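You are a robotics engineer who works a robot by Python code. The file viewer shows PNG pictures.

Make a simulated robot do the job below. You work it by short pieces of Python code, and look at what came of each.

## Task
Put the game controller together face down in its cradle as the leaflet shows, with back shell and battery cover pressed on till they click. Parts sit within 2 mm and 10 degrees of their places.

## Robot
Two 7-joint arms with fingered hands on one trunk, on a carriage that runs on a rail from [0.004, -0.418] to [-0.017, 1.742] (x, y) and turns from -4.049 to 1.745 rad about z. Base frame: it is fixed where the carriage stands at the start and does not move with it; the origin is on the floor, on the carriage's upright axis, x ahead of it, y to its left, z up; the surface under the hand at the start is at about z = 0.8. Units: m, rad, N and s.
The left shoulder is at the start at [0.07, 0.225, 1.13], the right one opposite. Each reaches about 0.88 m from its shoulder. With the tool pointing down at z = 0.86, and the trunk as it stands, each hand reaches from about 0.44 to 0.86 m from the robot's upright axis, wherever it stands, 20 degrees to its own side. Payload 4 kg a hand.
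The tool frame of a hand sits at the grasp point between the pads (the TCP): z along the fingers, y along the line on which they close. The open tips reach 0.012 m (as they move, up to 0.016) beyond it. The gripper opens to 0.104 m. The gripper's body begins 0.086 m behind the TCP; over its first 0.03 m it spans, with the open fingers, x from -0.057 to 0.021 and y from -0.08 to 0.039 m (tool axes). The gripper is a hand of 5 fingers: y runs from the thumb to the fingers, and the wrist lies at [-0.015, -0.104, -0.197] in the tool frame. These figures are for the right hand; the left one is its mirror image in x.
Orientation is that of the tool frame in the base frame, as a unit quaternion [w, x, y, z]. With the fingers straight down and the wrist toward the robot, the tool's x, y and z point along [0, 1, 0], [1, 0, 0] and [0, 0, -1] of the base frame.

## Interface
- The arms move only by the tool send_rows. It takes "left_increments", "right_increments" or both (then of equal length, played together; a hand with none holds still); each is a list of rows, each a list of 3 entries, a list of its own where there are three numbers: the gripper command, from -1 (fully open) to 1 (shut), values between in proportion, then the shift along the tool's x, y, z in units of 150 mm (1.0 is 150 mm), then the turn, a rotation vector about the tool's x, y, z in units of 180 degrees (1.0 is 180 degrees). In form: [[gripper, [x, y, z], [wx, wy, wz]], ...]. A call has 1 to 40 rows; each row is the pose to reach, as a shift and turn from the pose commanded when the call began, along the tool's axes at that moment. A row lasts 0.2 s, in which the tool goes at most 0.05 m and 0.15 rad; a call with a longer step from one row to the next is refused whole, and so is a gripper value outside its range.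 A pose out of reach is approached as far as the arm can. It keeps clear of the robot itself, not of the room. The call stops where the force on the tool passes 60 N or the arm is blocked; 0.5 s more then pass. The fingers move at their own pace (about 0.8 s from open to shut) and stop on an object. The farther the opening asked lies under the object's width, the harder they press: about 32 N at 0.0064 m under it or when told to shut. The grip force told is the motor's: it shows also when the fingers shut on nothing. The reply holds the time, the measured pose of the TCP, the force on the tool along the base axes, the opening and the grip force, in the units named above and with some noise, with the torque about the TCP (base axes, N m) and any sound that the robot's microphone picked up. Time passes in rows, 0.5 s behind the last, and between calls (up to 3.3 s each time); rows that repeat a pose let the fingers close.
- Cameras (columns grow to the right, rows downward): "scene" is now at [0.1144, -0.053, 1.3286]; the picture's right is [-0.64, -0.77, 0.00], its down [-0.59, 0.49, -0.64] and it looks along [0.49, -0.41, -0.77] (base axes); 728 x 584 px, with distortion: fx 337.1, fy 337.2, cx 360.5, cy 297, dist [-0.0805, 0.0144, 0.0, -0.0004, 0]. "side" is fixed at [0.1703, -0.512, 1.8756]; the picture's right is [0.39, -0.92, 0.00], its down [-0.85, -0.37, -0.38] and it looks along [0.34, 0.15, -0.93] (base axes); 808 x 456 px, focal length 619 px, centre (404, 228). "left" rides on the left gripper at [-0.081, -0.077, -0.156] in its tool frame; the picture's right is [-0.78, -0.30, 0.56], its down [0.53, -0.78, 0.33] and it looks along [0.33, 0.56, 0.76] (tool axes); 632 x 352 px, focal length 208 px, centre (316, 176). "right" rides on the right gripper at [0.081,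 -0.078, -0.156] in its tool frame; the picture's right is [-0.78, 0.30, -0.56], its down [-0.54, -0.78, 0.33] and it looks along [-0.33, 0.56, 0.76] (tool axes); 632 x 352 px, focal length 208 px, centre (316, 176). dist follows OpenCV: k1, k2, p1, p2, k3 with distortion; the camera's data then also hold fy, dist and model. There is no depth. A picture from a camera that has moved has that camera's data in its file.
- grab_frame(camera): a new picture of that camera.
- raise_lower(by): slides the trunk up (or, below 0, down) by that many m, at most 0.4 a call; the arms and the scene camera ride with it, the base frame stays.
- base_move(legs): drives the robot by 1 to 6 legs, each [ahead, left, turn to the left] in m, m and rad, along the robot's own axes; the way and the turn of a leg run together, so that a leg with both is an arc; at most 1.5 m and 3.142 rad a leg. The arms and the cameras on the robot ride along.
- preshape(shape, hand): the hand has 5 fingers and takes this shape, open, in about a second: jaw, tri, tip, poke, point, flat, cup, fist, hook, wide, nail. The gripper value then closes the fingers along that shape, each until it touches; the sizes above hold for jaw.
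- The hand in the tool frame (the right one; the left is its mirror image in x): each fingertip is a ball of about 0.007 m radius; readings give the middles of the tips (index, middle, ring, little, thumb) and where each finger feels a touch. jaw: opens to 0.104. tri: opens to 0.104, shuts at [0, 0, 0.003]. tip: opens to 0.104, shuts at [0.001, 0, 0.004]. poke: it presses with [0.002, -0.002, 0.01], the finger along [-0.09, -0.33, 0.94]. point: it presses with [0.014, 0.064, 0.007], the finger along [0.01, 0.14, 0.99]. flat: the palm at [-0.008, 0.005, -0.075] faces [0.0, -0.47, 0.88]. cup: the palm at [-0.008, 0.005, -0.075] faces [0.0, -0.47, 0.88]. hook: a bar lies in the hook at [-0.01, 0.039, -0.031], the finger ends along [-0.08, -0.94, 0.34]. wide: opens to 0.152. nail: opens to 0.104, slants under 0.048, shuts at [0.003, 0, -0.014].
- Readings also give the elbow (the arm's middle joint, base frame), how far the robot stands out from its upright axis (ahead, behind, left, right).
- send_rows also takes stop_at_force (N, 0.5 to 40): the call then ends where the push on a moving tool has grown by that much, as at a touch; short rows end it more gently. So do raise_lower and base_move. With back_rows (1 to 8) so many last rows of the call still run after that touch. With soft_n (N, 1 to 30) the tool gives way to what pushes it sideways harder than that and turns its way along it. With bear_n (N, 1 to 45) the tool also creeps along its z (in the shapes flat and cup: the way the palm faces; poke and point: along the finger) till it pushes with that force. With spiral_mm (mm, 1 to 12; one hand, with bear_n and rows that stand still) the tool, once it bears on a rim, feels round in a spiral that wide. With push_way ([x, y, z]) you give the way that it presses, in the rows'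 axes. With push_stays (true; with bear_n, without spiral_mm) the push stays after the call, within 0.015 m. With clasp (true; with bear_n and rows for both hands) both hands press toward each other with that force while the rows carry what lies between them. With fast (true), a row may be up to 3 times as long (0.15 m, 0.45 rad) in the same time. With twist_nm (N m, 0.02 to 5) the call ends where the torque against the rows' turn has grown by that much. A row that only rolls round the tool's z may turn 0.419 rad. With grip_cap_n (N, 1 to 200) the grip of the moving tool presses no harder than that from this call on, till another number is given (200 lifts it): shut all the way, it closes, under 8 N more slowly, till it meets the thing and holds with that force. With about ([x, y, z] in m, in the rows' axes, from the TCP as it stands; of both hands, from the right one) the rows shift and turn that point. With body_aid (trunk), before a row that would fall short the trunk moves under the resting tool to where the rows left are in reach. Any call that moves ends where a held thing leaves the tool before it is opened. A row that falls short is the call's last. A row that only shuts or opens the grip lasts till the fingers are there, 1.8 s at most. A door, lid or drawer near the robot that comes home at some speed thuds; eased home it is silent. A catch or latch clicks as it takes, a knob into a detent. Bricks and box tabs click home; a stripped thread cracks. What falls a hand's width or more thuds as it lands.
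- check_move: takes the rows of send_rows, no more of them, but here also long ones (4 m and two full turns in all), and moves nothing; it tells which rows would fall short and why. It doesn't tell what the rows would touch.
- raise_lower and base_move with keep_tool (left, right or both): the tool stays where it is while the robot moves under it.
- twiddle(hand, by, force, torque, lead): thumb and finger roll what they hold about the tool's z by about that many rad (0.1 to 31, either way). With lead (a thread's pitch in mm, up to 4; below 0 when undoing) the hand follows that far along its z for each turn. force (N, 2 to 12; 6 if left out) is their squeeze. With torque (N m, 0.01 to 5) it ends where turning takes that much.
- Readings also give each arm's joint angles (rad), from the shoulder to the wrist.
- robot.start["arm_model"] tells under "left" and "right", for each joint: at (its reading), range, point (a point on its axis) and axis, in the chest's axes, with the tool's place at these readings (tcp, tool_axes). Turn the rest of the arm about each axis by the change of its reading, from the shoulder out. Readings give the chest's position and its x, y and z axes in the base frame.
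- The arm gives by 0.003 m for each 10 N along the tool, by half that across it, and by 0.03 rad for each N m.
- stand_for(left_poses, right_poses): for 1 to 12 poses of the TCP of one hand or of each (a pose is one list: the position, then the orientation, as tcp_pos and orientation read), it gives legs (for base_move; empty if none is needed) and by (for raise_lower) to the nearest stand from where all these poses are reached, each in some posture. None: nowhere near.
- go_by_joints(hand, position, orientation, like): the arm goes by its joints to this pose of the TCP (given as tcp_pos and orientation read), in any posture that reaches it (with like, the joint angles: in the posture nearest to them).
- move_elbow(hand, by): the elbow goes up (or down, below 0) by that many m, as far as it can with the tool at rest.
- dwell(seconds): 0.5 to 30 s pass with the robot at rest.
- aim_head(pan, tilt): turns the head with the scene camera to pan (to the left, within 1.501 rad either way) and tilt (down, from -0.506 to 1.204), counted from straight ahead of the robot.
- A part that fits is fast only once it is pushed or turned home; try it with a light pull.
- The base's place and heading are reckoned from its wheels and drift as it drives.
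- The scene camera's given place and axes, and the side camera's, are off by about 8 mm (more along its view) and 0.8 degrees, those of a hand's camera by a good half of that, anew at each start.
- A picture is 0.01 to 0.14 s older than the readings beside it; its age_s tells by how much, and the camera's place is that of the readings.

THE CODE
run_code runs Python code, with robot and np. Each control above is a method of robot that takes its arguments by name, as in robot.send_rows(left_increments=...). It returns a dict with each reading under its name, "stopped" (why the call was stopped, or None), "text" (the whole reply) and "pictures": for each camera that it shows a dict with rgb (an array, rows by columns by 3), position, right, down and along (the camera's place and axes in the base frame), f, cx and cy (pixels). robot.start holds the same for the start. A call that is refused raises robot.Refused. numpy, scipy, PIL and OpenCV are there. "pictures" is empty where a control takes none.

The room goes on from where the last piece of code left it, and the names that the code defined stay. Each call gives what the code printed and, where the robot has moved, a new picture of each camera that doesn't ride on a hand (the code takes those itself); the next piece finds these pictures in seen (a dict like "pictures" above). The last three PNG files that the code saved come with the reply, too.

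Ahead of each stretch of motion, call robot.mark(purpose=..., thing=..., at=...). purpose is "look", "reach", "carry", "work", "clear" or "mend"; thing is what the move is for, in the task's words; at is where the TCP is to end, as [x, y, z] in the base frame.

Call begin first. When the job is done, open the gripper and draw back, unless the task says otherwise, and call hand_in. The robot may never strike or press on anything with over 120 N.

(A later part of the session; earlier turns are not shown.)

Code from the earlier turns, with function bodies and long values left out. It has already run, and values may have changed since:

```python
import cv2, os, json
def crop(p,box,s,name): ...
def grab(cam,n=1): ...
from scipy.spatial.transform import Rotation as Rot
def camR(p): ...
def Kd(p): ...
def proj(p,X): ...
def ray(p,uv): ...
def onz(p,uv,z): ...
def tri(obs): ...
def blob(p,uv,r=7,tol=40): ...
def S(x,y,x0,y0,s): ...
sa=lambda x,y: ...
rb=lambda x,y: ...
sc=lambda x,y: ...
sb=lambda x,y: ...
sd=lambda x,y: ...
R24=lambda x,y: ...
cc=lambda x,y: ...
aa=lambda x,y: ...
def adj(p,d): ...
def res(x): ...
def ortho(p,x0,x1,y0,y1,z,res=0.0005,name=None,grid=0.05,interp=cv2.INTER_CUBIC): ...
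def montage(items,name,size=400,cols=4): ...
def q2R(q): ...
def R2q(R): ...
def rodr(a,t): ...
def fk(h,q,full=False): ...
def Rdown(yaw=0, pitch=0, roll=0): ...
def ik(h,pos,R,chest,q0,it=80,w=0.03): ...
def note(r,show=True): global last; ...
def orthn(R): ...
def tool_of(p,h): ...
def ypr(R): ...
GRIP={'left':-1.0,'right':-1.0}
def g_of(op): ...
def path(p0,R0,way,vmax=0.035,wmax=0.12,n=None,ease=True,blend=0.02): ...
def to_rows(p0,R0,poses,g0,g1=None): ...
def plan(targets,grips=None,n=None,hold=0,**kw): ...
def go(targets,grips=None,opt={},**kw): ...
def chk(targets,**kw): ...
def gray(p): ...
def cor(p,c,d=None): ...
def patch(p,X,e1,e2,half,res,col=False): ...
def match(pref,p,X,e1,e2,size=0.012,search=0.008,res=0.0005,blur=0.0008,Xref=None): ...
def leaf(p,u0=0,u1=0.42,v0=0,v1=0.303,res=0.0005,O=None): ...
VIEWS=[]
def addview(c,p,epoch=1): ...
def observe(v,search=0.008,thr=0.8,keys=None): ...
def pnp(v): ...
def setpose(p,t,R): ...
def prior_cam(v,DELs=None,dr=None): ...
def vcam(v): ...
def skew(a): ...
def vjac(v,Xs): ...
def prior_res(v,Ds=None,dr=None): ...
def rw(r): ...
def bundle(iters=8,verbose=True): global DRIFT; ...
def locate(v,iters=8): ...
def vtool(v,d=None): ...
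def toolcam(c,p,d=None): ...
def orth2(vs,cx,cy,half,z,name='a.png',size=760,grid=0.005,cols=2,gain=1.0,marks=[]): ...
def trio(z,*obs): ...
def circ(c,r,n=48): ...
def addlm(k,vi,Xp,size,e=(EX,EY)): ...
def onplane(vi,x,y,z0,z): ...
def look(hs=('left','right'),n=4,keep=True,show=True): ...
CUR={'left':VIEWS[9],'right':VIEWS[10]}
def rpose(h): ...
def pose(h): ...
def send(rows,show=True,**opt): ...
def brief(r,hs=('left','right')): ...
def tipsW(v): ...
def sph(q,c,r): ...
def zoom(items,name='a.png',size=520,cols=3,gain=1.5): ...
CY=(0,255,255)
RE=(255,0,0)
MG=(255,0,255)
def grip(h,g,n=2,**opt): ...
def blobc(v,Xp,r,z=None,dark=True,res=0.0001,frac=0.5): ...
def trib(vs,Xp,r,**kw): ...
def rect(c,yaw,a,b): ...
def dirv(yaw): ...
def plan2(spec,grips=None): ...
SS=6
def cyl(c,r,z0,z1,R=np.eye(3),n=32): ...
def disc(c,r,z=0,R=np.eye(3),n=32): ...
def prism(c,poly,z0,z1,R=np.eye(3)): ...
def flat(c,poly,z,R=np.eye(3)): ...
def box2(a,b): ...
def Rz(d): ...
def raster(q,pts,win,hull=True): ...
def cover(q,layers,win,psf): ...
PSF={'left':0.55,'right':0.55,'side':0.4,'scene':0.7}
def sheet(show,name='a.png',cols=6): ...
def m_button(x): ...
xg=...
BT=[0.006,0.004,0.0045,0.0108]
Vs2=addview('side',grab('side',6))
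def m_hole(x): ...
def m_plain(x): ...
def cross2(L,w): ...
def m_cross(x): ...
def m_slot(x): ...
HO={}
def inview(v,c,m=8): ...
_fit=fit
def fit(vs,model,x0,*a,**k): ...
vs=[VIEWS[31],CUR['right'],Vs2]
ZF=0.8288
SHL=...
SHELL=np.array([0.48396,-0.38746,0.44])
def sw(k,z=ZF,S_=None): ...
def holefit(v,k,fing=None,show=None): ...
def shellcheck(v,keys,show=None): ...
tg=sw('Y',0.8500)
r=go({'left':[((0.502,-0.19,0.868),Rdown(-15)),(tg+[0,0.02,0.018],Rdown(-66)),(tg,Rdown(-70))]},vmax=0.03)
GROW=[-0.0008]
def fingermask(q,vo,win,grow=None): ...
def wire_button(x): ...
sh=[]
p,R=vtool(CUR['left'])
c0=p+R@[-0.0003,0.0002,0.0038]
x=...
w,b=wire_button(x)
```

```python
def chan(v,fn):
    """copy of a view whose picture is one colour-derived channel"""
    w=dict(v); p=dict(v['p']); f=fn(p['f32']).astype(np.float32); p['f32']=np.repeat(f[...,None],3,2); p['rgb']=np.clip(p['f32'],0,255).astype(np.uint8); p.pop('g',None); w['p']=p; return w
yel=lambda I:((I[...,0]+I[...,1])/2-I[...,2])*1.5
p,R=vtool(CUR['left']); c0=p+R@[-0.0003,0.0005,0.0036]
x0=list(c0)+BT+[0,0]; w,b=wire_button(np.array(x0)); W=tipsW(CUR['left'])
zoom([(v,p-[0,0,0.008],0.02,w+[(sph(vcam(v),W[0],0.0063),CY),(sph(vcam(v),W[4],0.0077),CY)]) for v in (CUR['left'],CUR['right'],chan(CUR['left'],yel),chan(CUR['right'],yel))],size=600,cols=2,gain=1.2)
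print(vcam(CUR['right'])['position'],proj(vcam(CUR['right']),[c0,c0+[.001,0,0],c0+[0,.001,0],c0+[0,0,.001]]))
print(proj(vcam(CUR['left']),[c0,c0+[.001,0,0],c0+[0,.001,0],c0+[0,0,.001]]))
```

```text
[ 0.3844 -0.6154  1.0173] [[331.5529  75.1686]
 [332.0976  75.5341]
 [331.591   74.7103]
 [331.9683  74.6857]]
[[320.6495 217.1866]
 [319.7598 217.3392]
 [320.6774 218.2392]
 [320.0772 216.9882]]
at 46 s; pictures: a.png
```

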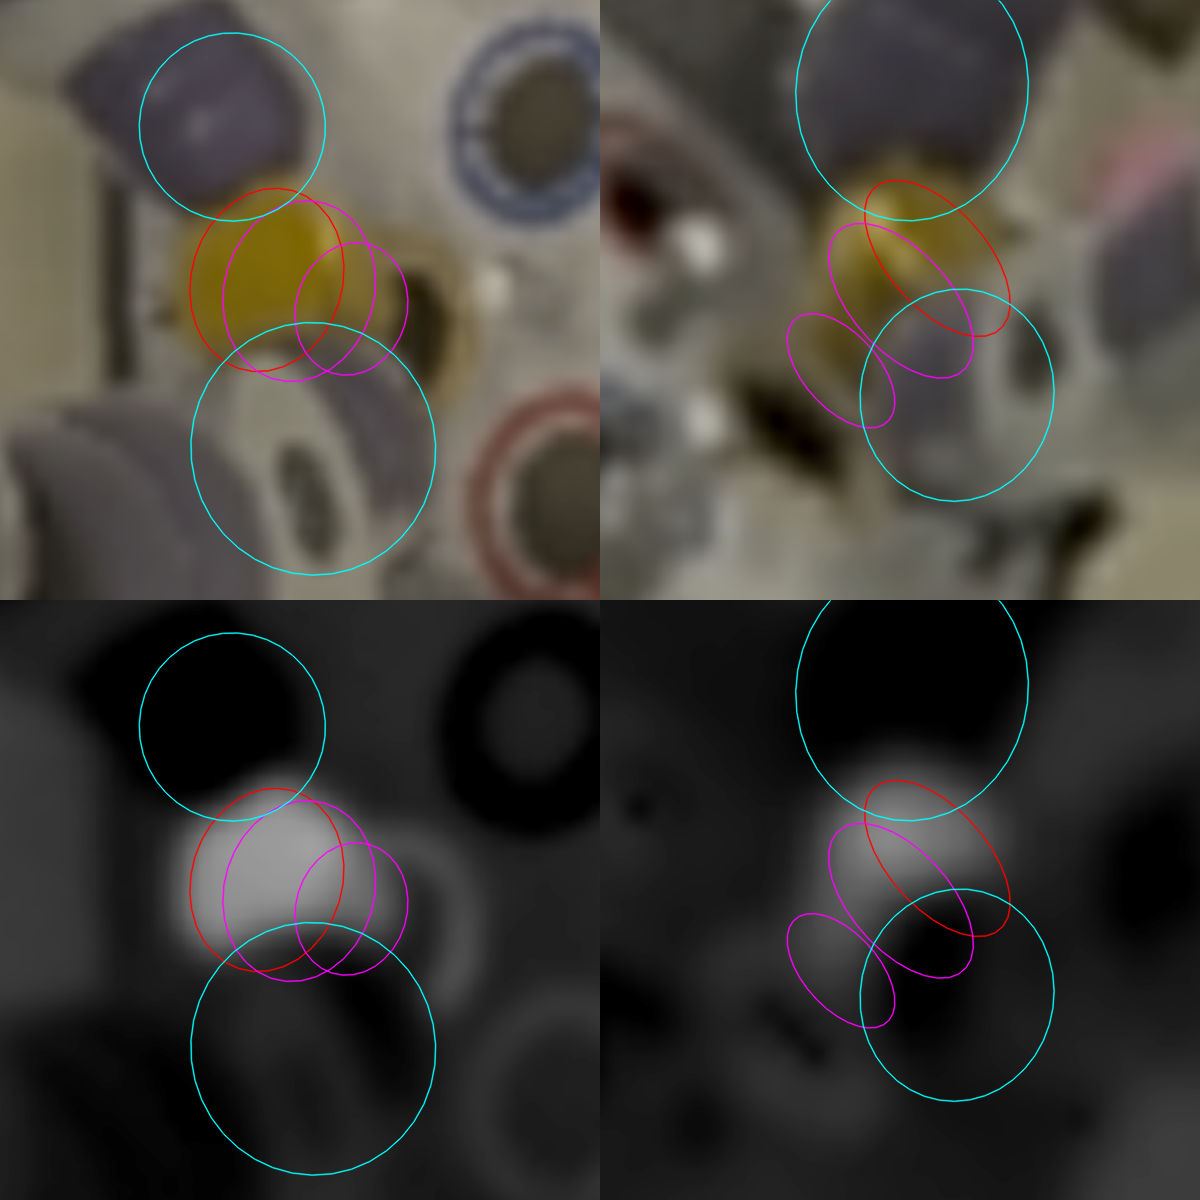

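```python
sh=[]
c0=p+R@[-0.0003,0.0004,0.0026]
def m_btn_sil(x):
    c=x[:3]; rf,tf,rs,H=x[3:7]; R=Rot.from_rotvec([x[7],x[8],0]).as_matrix() if len(x)>7 else np.eye(3)
    return [cyl(c,rs,-H,-tf,R),cyl(c,rf,-tf,0,R)]
for vs in ([CUR['left']],[CUR['left'],CUR['right']]):
    x=fit(vs,m_button,list(c0)+BT+[0,0],[2e-4]*3+[0]*6,fing=[CUR['left']],show=sh,prior=[.001,.001,.0005]+[1]*6,margin=1.5); print(R.T@(x[:3]-p))
PSF['right']=0.9;PSF['left']=0.8
x=fit([chan(v,yel) for v in vs],m_btn_sil,list(c0)+BT+[0,0],[2e-4]*3+[0]*6,fing=[CUR['left']],show=sh,prior=[.001,.001,.001]+[1]*6,margin=2); print(R.T@(x[:3]-p))
PSF['right']=0.55;PSF['left']=0.55
sheet(sh,'b.png',5)
w,b=wire_button(np.array(list(c0)+BT+[0,0]))
zoom([(v,p-[0,0,0.008],0.02,w) for v in (CUR['left'],CUR['right'])],size=600,cols=2,gain=1.2)
```

```text
fit [0.49678, -0.34616, 0.84636, 0.006, 0.004, 0.0045, 0.0108, 0.0, 0.0] sd [0.27, 0.24, 0.42, 0.0, 0.0, 0.0, 0.0, 0.0, 0.0] rms [np.float64(5.9)]
[0.0003 0.0009 0.0027]
fit [0.49648, -0.34575, 0.84696, 0.006, 0.004, 0.0045, 0.0108, 0.0, 0.0] sd [0.21, 0.2, 0.28, 0.0, 0.0, 0.0, 0.0, 0.0, 0.0] rms [np.float64(5.8), np.float64(7.6)]
[0.0002 0.0005 0.0021]
fit [0.49579, -0.3452, 0.84662, 0.006, 0.004, 0.0045, 0.0108, 0.0, 0.0] sd [0.14, 0.11, 0.21, 0.0, 0.0, 0.0, 0.0, 0.0, 0.0] rms [np.float64(6.5), np.float64(5.5)]
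[-0.0003 -0.0003  0.0024]
at 46 s; pictures: b.png, a.png
```

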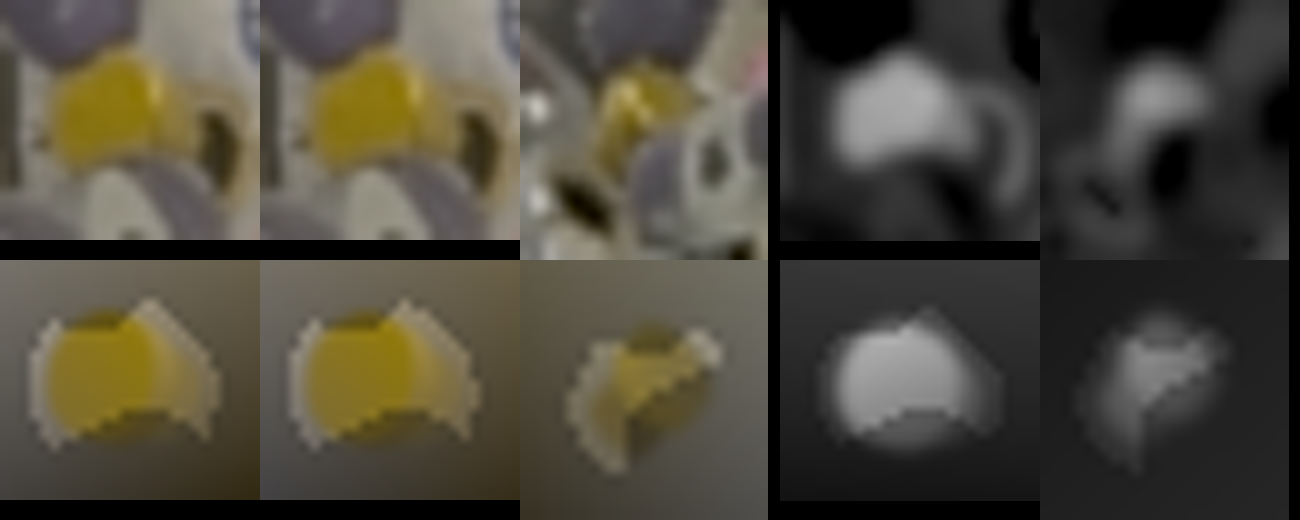

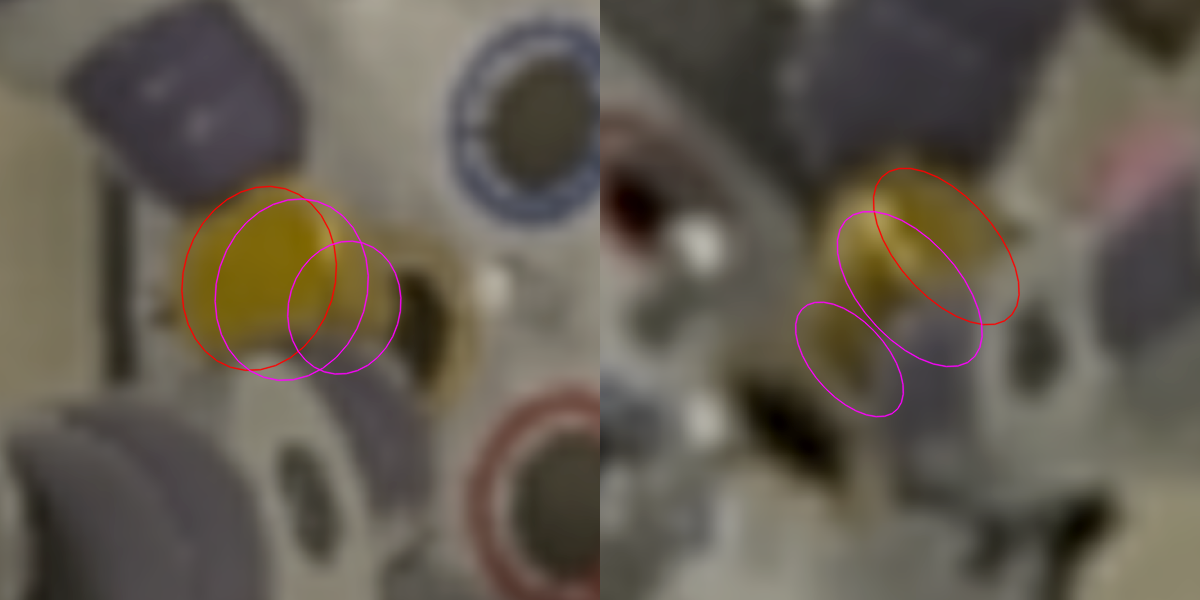

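```python
inh=np.array([0.0,0.0003,0.0023])
Rt=Rdown(-70.3); hole=sw('Y')+[0.0002,0.0001,0]
tg=hole-Rt@inh; tg[2]=0.8403
robot.mark(purpose='carry',thing='yellow button',at=tg.tolist())
r=go({'left':[(tg+[0,0,0.005],Rt),(tg,Rt)]},n=4,ease=False,opt=dict(stop_at_force=2))
look(n=6)
p,R=vtool(CUR['left']); c0=p+R@inh; print((c0-hole)*1000)
w,b=wire_button(np.array(list(c0)+BT+[0,0]))
zoom([(v,p-[0,0,0.008],0.02,w+[(circ(hole,0.0051),CY)]) for v in (CUR['left'],CUR['right'])],size=600,cols=2,gain=1.2)
```

```text
t 47.6 stopped: None
  left [0.497, -0.3439, 0.8411] F [-0.4, -1.5, -0.3] T [-0.02, 0.03, 0.04] open 0.0104 gf 2.9 tips [-0.0015, 0.0127, 0.0035] [-0.0011, -0.0104, 0.0032]
  > left_touch: [[-0.0023, 0.0071, 0.0045], -, -, -, [0.0003, -0.0078, 0.0024]]
left view 41 tool [ 0.4968 -0.3447  0.8409] [-70.19   0.04   0.03] n,res,sd 17 0.05 0.13 vs cmd [ 0.9  0.3 -0.7]
right view 42 tool [ 0.4827 -0.5549  0.8646] [75.2  -0.25  0.13] n,res,sd 60 0.03 0.12 vs cmd [-1.1 -0.8  0.1]
[0.0324 0.3199 9.7792]
at 48 s; pictures: scene, side, a.png
```

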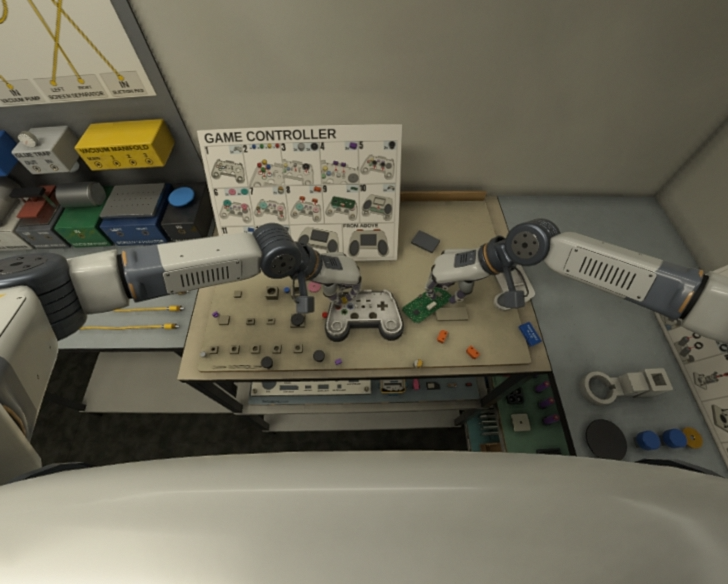

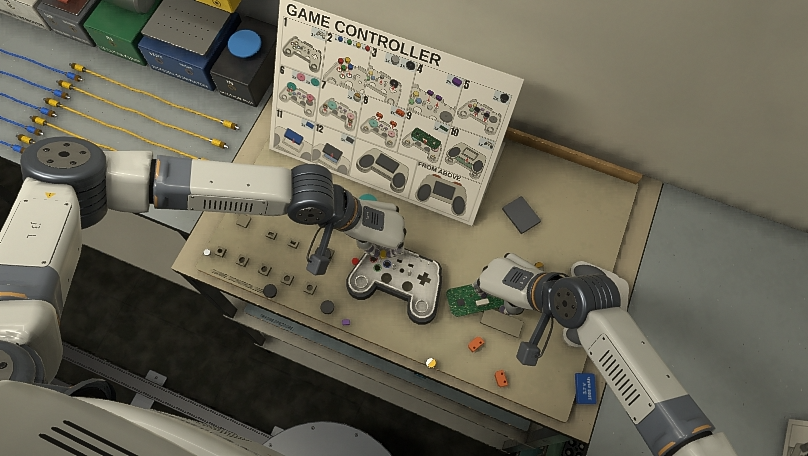

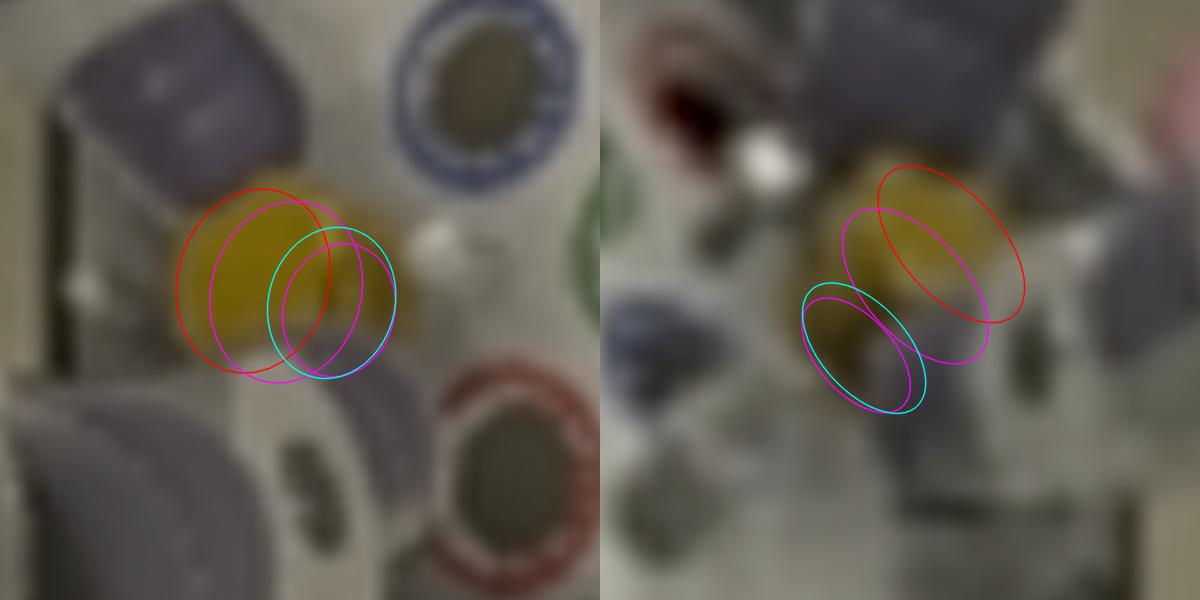

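```python
def nudge(h,d,n=2,g=None,rot=None,**opt):
    p,R=pose(h); R1=R if rot is None else rot@R
    return send({h+'_increments':to_rows(p,R,path(p,R,[(p+np.array(d),R1)],n=n,ease=False),GRIP[h],g)},**opt)
r=nudge('left',[0,-0.0004,-0.002],n=3,stop_at_force=2)
look(n=6)
shellcheck(CUR['left'],['G','B','D','S1','S2'])
p,R=vtool(CUR['left']); c0=p+R@inh; print((c0-hole)*1000)
w,b=wire_button(np.array(list(c0)+BT+[0,0]))
zoom([(v,p-[0,0,0.008],0.03,w+[(circ(hole,0.0051),CY)]) for v in (CUR['left'],CUR['right'])],size=700,cols=2,gain=1.4)
```

```text
t 48.9 stopped: stopped in row 3 (left hand): the force on the tool changed by as much as was asked; the commanded pose now lies on the row's line, as far along as the tool got
  left [0.4968, -0.3444, 0.8406] F [0.2, -0.1, 1.3] T [-0.03, 0.01, 0.06] open 0.0105 gf 2.8 tips [-0.0009, 0.0127, 0.0039] [0.0001, -0.0122, 0.0026]
  > left_touch: [[-0.0009, 0.0075, 0.0044], -, -, -, [0.0014, -0.0096, 0.0038]]
  > stopped in row 3 (left hand): the force on the tool changed by as much as was asked; the commanded pose now lies on the row's line, as far along as the tool got
left view 43 tool [ 0.4965 -0.3452  0.8404] [-70.14   0.05   0.02] n,res,sd 17 0.08 0.14 vs cmd [-0. -0.  0.]
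right view 44 tool [ 0.4826 -0.5548  0.8646] [75.21 -0.25  0.13] n,res,sd 60 0.03 0.12 vs cmd [-1.2 -0.7  0.1]
left {'G': [0.61, 0.06], 'B': [0.68, -0.01], 'D': [1.04, -0.03], 'S1': [0.56, 0.08], 'S2': [0.58, 0.13]}
[-0.1927 -0.2505  9.295 ]
at 49 s; pictures: scene, side, a.png
```

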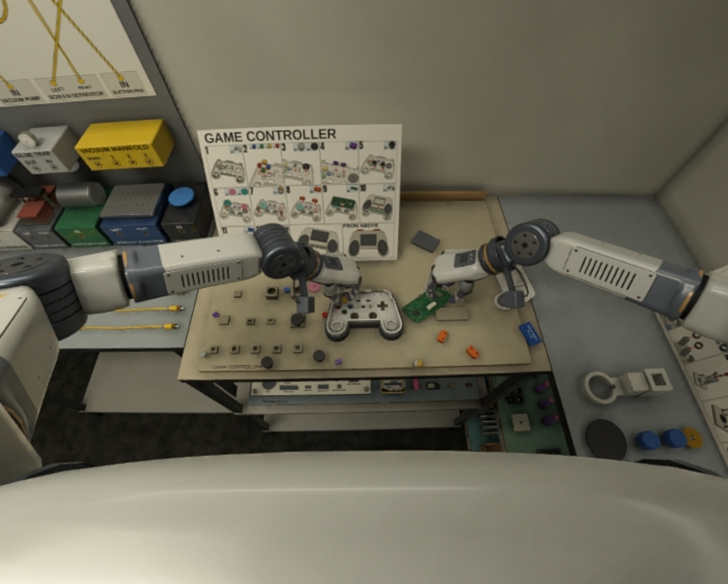

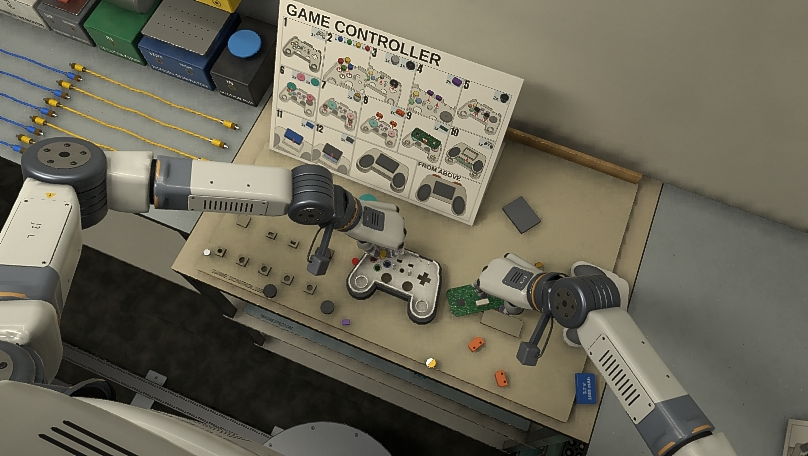

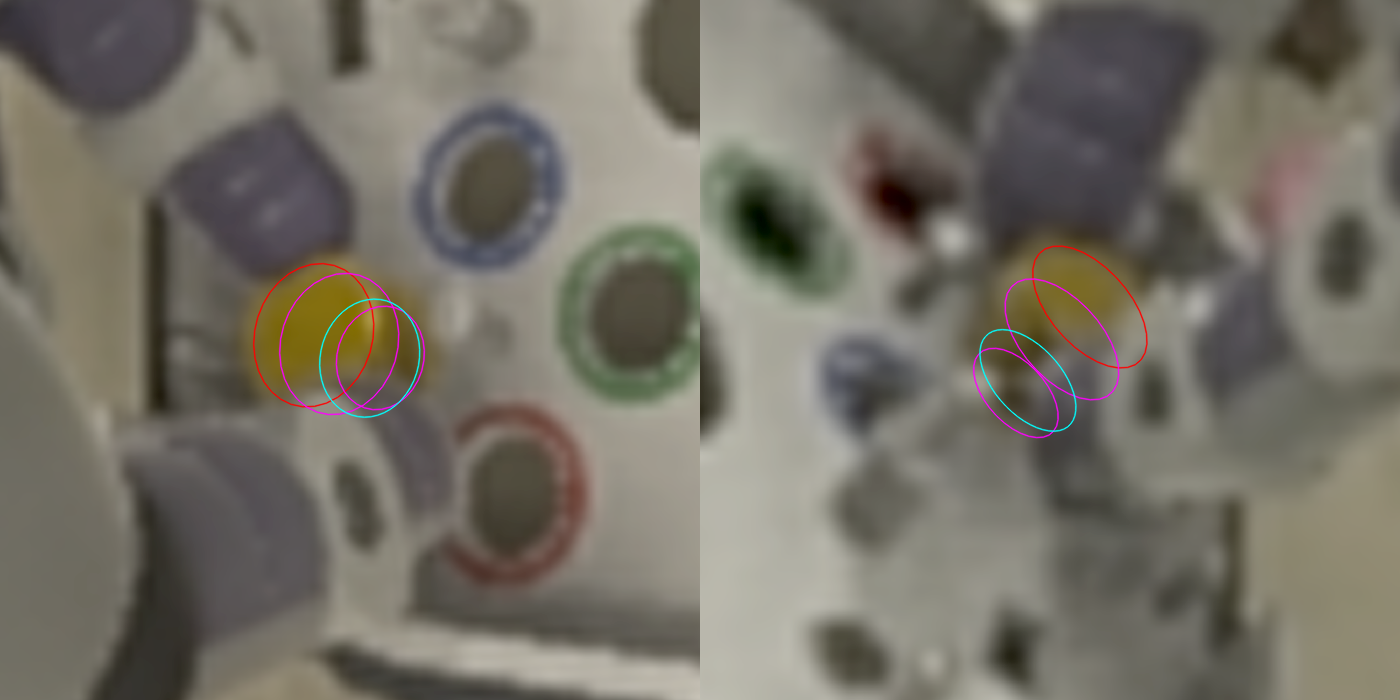

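```python
robot.mark(purpose='clear',thing='yellow button',at=[0.4965,-0.345,0.856])
r=send({'left_increments':[[g_of(0.0155),[0,0,-0.0004/0.15],[0,0,0]]]*2})
look(n=6)
x0=np.array(list(sw('Y',ZF+0.004)+[0.0006,0,0])+BT+[0,0]); w,b=wire_button(x0)
zoom([(v,sw('Y',0.834),0.03,w[:2]) for v in (CUR['left'],CUR['right'])],size=700,cols=2,gain=1.4)
```

```text
t 50.2 stopped: None
  left [0.4963, -0.3455, 0.8412] F [-0.9, -1.3, -0.2] T [-0.01, -0.07, -0.02] open 0.0148 gf 0.0 tips [-0.0008, 0.0139, 0.004] [-0.0011, -0.0146, 0.0028]
  > left_touch: [-, -, -, -, [0.0054, -0.0188, 0.0005]]
left view 45 tool [ 0.4965 -0.3457  0.8402] [-70.13   0.08   0.01] n,res,sd 18 0.09 0.13 vs cmd [-0.1 -0.5 -0.5]
right view 46 tool [ 0.4827 -0.555   0.8646] [75.21 -0.26  0.14] n,res,sd 60 0.03 0.13 vs cmd [-1.1 -0.9  0.1]
at 50 s; pictures: scene, side, a.png
```

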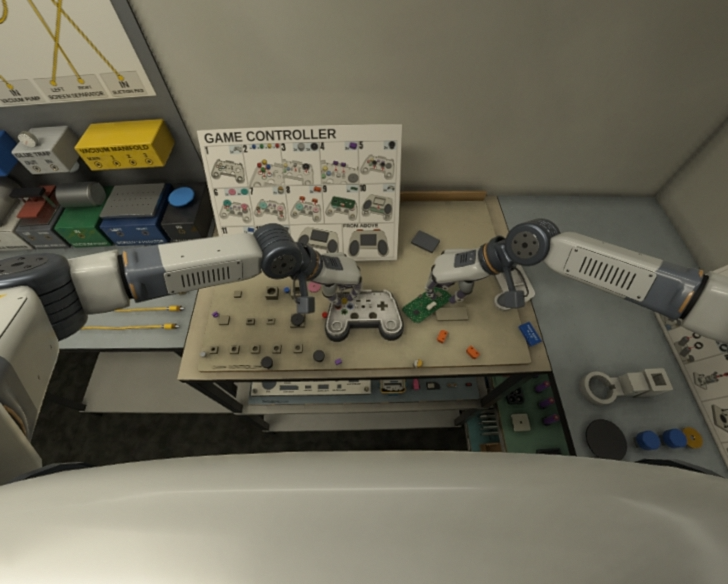

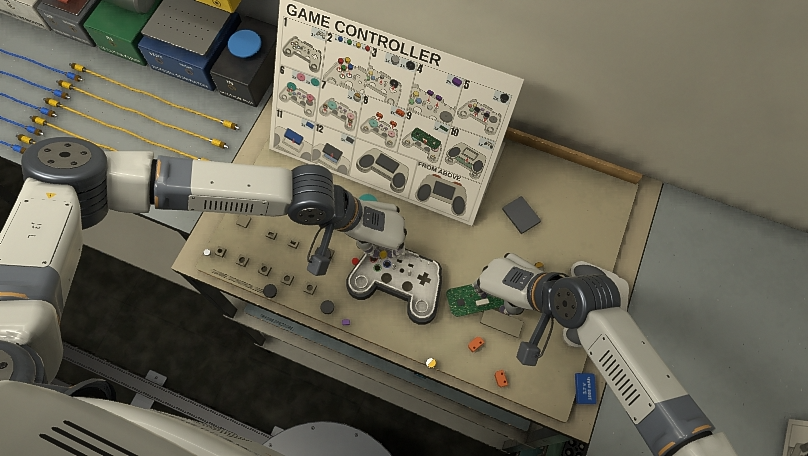

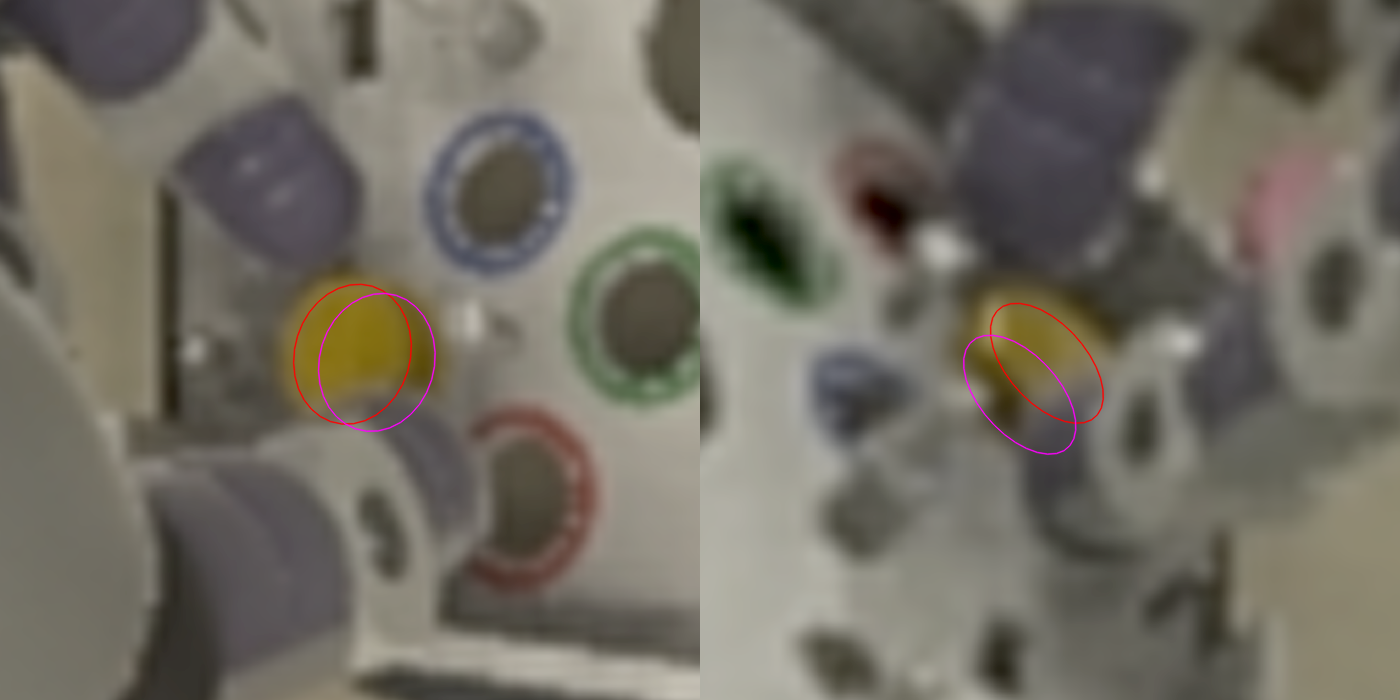

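```python
p,R=pose('left'); gx=xg[:3]
robot.mark(purpose='reach',thing='green button',at=[gx[0],gx[1],0.84])
rows=plan({'left':[(p+[0,-0.0015,0.001],R)]},n=1)['left_increments']
ps=path(p+[0,-0.0015,0.001],R,[(p+[0,-0.002,0.024],R),((gx[0]-0.01,gx[1],0.862),Rdown(-78)),((gx[0],gx[1],0.84),Rdown(-80))],vmax=0.02)
rr=to_rows(p,R,ps,GRIP['left'])
for e in rr[3:]: e[0]=g_of(0.021)
r=send({'left_increments':rows+rr})
look(n=6)
sh=[]
xg=fit([CUR['left'],CUR['right']],m_button,list(gx)+BT,[2e-4]*3+[0]*4,fing=[CUR['left']],show=sh)
xg1=fit([CUR['left']],m_button,[gx[0],gx[1],0.8211]+BT,[2e-4]*2+[0]*5,fing=[CUR['left']],show=sh)
xs=fit([CUR['left'],CUR['right']],m_button,list(sw('Y',ZF+0.004))+BT,[2e-4]*3+[0]*4,show=sh,roi=lambda x:disc(x[:3],0.006),margin=0.5)
shellcheck(CUR['left'],['G','R','B','D','S1','S2']); shellcheck(CUR['right'],['D','S1','S2'])
sheet(sh,'b.png',5)
zoom([(v,sw('Y',0.834),0.04,[]) for v in (CUR['left'],CUR['right'])],size=700,cols=2,gain=1.4)
```

```text
t 52.4 stopped: None
  left [0.5647, -0.3415, 0.8415] F [0.0, -0.3, 0.1] T [-0.03, 0.01, 0.03] open 0.0221 gf 0.0 tips [-0.0002, 0.0171, 0.0043] [0.0001, -0.018, 0.0022]
left view 47 tool [ 0.5646 -0.3432  0.8399] [-79.72  -0.01  -0.06] n,res,sd 15 0.1 0.09 vs cmd [-0.5  0.5 -0.7]
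right view 48 tool [ 0.4827 -0.5548  0.8648] [75.21 -0.24  0.15] n,res,sd 49 0.04 0.15 vs cmd [-1.1 -0.7  0.3]
fit [0.56514, -0.34431, 0.82144, 0.006, 0.004, 0.0045, 0.0108] sd [0.09, 0.08, 0.13, 0.0, 0.0, 0.0, 0.0] rms [np.float64(3.8), np.float64(5.8)]
fit [0.5653, -0.34443, 0.8211, 0.006, 0.004, 0.0045, 0.0108] sd [0.09, 0.09, 0.0, 0.0, 0.0, 0.0, 0.0] rms [np.float64(3.8)]
fit [0.49726, -0.3453, 0.83303, 0.006, 0.004, 0.0045, 0.0108] sd [0.09, 0.09, 0.17, 0.0, 0.0, 0.0, 0.0] rms [np.float64(3.6), np.float64(6.0)]
left {'G': [0.61, 0.08], 'R': [0.68, 0.08], 'B': [0.74, 0.08], 'D': [0.86, -0.09], 'S1': [0.6, 0.0], 'S2': [0.58, -0.04]}
right {'D': [0.7, 0.63], 'S1': [0.57, 0.23], 'S2': [0.22, 0.28]}
at 52 s; pictures: scene, side, b.png, a.png
```

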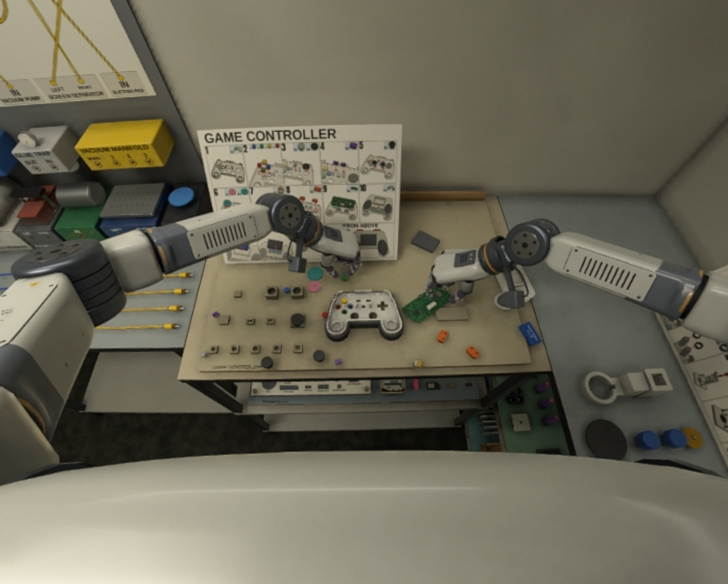

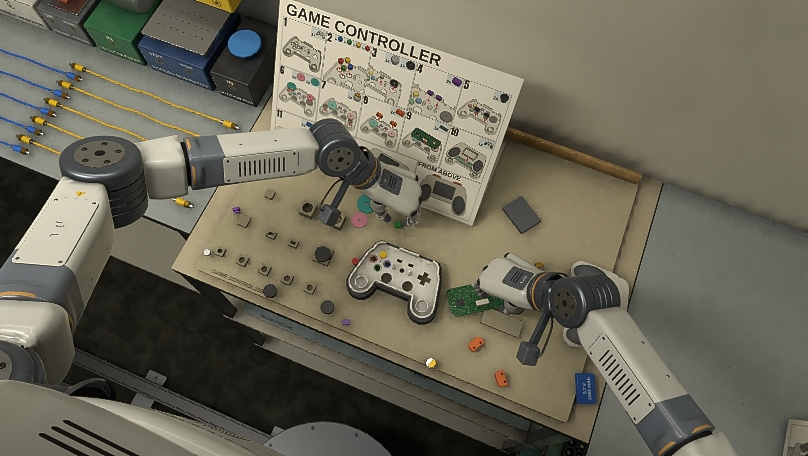

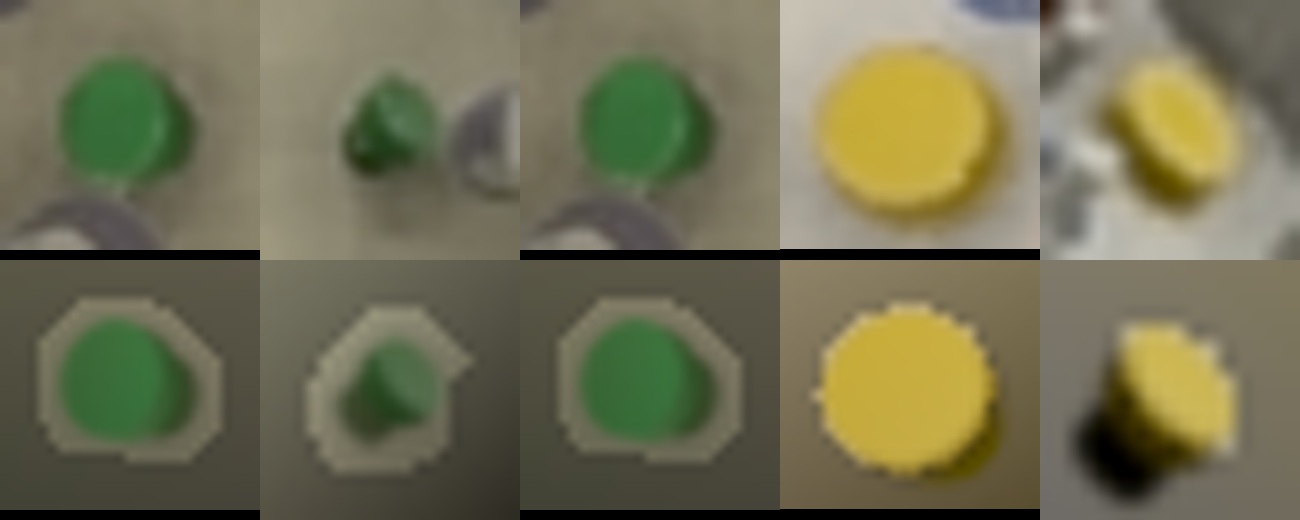

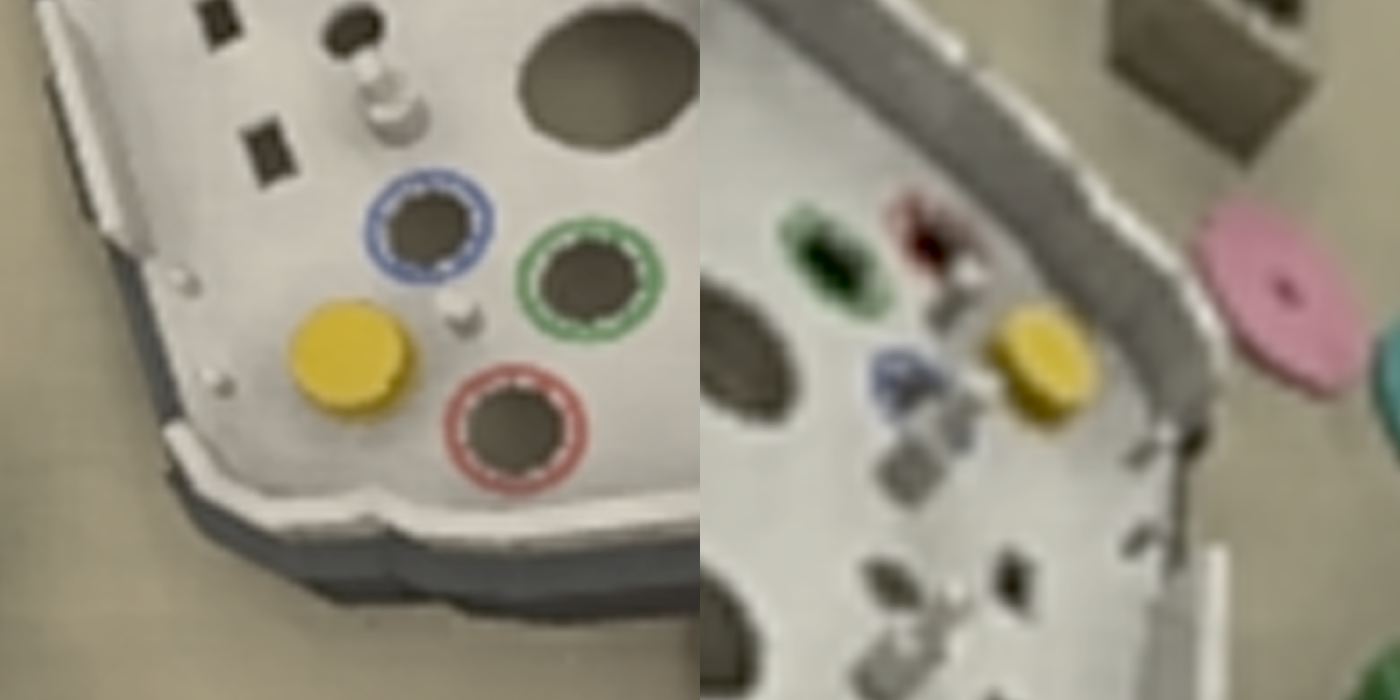

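```python
SHELL=SHELL+[0.00062,0.00003,0.05]
def shortho(vs,cx,cy,half,z,name='a.png',size=760,grid=0.005,cols=2,gain=1.4,marks=[]):
    # ortho in the shell frame
    qs=[]
    for v in vs:
        q=vcam(v); Ri=Rz(-SHELL[2]); qs.append(setpose(q,Ri@(q['position']-np.r_[SHELL[:2],0]),Ri@camR(q)))
    orth2(qs,cx,cy,half,z,name,size,grid,cols,gain,marks)
shortho([CUR['left'],CUR['right']],-0.01,0.04,0.05,0.8395,name='b.png',size=800)
def pick_desc(h,tg,Rt,n=3,tol=0.0005):
    r=go({h:[(tg,Rt)]},n=n); look((h,)); e=tg-vtool(CUR[h])[0]; print('err',(e*1000).round(2)); return e
def close(h,e,cap=3,n=3,g=1.0):
    p,R=pose(h); return send({h+'_increments':[[g,[float(a) for a in R.T@e/0.15],[0,0,0]]]*n},grip_cap_n=cap)
tg=np.array([0.5652,-0.34435,0.8246])
robot.mark(purpose='reach',thing='green button',at=tg.tolist())
e=pick_desc('left',tg,Rdown(-80))
```

```text
t 53.4 stopped: None
  left [0.5655, -0.3452, 0.8266] F [0.8, -0.2, -0.1] T [-0.02, 0.0, 0.0] open 0.0221 gf 0.0 tips [-0.0002, 0.0171, 0.0043] [0.0001, -0.018, 0.0022]
left view 49 tool [ 0.5656 -0.3445  0.8258] [-80.24  -0.1   -0.  ] n,res,sd 16 0.09 0.09 vs cmd [-0.1  0.4  0.6]
err [-0.41  0.14 -1.22]
at 53 s; pictures: scene, side, b.png
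```

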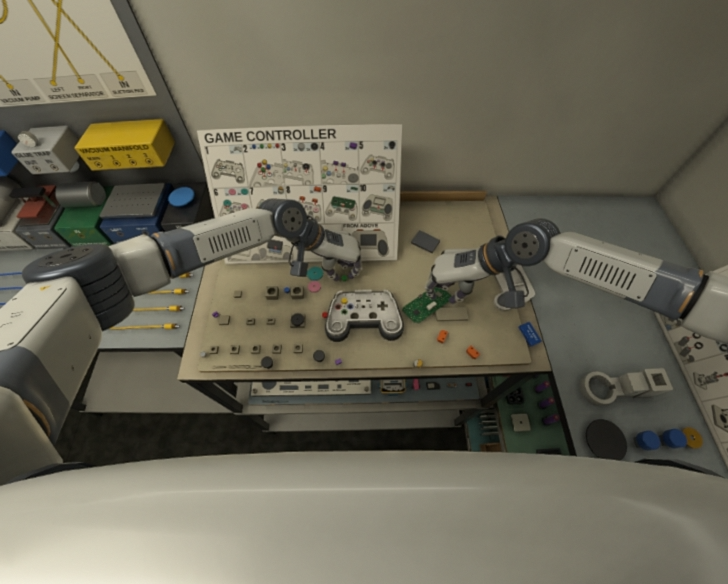

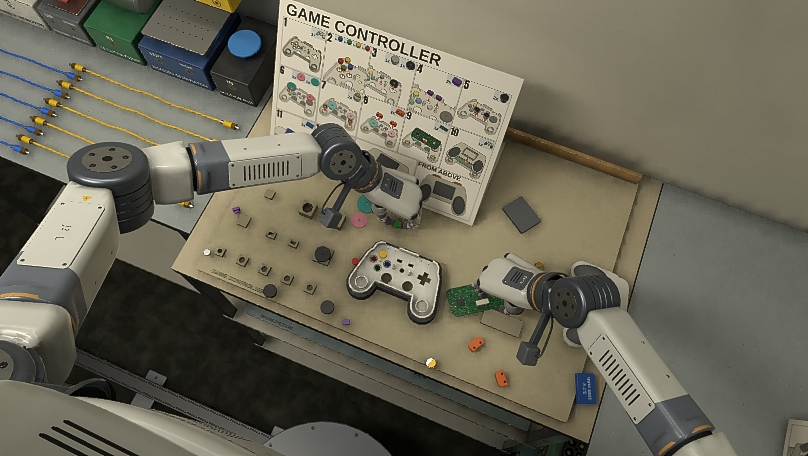

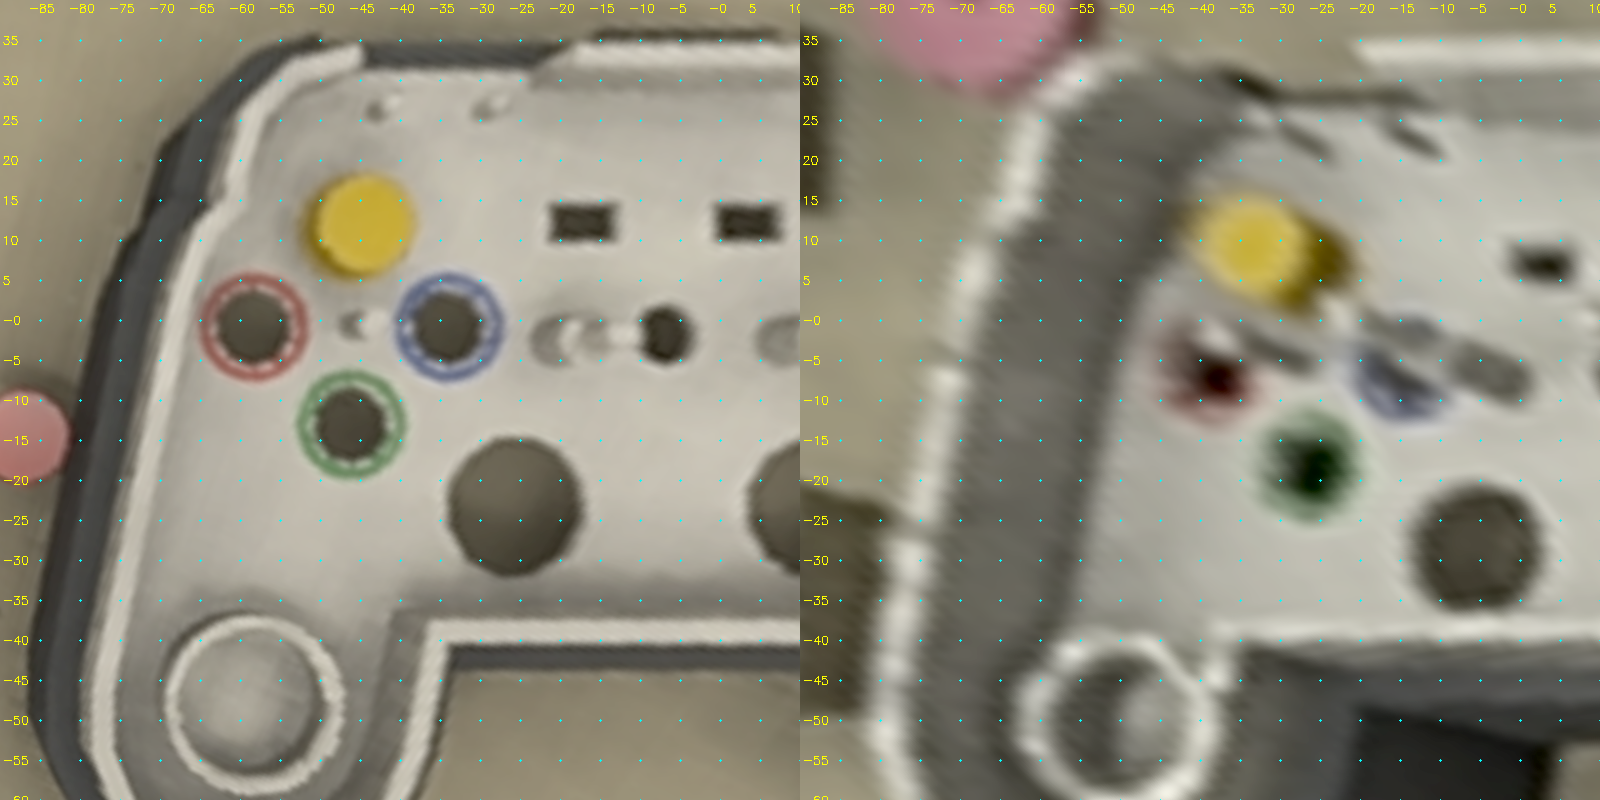

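```python
r=close('left',np.array([-0.0004,0.0001,-0.0008]))
look(('left',)); Va=CUR['left']; p,R=vtool(Va)
x=fit([Va],m_button,[0.5652,-0.3443,0.8212]+BT,[2e-4,2e-4]+[0]*5,fing=[Va],margin=1.5); print('inhand if on mat',R.T@(x[:3]-p))
tg=sw('G',0.8500)
robot.mark(purpose='carry',thing='green button',at=tg.tolist())
r=go({'left':[(p+[0,0,0.02],R),(p+[-0.015,0,0.042],R),(tg+[0.012,0,0.016],Rdown(-80)),(tg,Rdown(-80))]},vmax=0.022)
def inhand_btn(c0,dims=BT,h='left',vs=None,zs=0.0007,name='b.png'):
    sh=[]; p,R=vtool(CUR[h]); vs=vs or [CUR['left'],CUR['right']]
    x=fit(vs,m_button,list(p+R@np.array(c0))+list(dims)+[0,0],[2e-4]*3+[0]*6,fing=[CUR[h]],show=sh,prior=[.001,.001,zs]+[1]*6,margin=1.5); ih=R.T@(x[:3]-p); print('in hand',ih)
    w,b=wire_button(x); zoom([(v,p-[0,0,0.01],0.022,w) for v in (CUR['left'],CUR['right'])],size=600,cols=2,gain=1.4); return ih
look(n=6)
shellcheck(CUR['left'],['R','B','D','S1','S2']); shellcheck(CUR['right'],['D','S1','S2'])
inh=inhand_btn([0,0.0003,0.003])
```

```text
t 54.7 stopped: None
  left [0.5651, -0.3436, 0.8252] F [-0.3, 0.6, 1.2] T [0.01, 0.01, -0.01] open 0.0072 gf 2.8 tips [-0.0015, 0.0102, 0.005] [-0.0008, -0.0146, 0.0025]
  > left_mean force: [0.37, 0.08, 0.54]
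  > left_touch: [[-0.001, 0.0042, 0.0049], -, -, -, [-0.0005, -0.0076, 0.0049]]
  > right_mean force: [-0.4, -0.17, -0.23]
left view 50 tool [ 0.5656 -0.3447  0.8253] [-80.21  -0.06  -0.  ] n,res,sd 17 0.13 0.09 vs cmd [0.2 0.1 0.8]
fit [0.56473, -0.34389, 0.8212, 0.006, 0.004, 0.0045, 0.0108] sd [0.12, 0.16, 0.0, 0.0, 0.0, 0.0, 0.0] rms [np.float64(3.3)]
inhand if on mat [-0.0007 -0.0009  0.0041]
t 55.9 stopped: stopped in row 4 (left hand): the held thing left the tool; the commanded pose is now the measured one
  left [0.5594, -0.3442, 0.8459] F [-0.6, -0.5, -0.4] T [-0.02, 0.01, 0.02] open 0.0 gf 3.4 tips [-0.0012, 0.0053, 0.004] [0.0001, -0.0092, 0.0028]
  > stopped in row 4 (left hand): the held thing left the tool; the commanded pose is now the measured one
left view 51 tool [ 0.5611 -0.3446  0.8462] [-80.22   0.05  -0.17] n,res,sd 13 0.09 0.12 vs cmd [ 0.  0. -0.]
right view 52 tool [ 0.4837 -0.5551  0.8645] [75.21 -0.25  0.2 ] n,res,sd 50 0.04 0.15 vs cmd [-0.1 -1.   0. ]
left {'R': [-0.01, 0.06], 'B': [0.04, 0.03], 'D': [0.11, -0.35], 'S1': [-0.08, -0.07], 'S2': [-0.1, -0.23]}
right {'D': [0.41, 0.51], 'S1': [0.22, 0.28], 'S2': [-0.24, 0.22]}
fit [0.56096, -0.34403, 0.84313, 0.006, 0.004, 0.0045, 0.0108, 0.0, 0.0] sd [0.39, 0.5, 0.6, 0.0, 0.0, 0.0, 0.0, 0.0, 0.0] rms [np.float64(8.9), np.float64(4.8)]
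in hand [-0.     -0.0006  0.003 ]
at 56 s; pictures: scene, side, a.png
```

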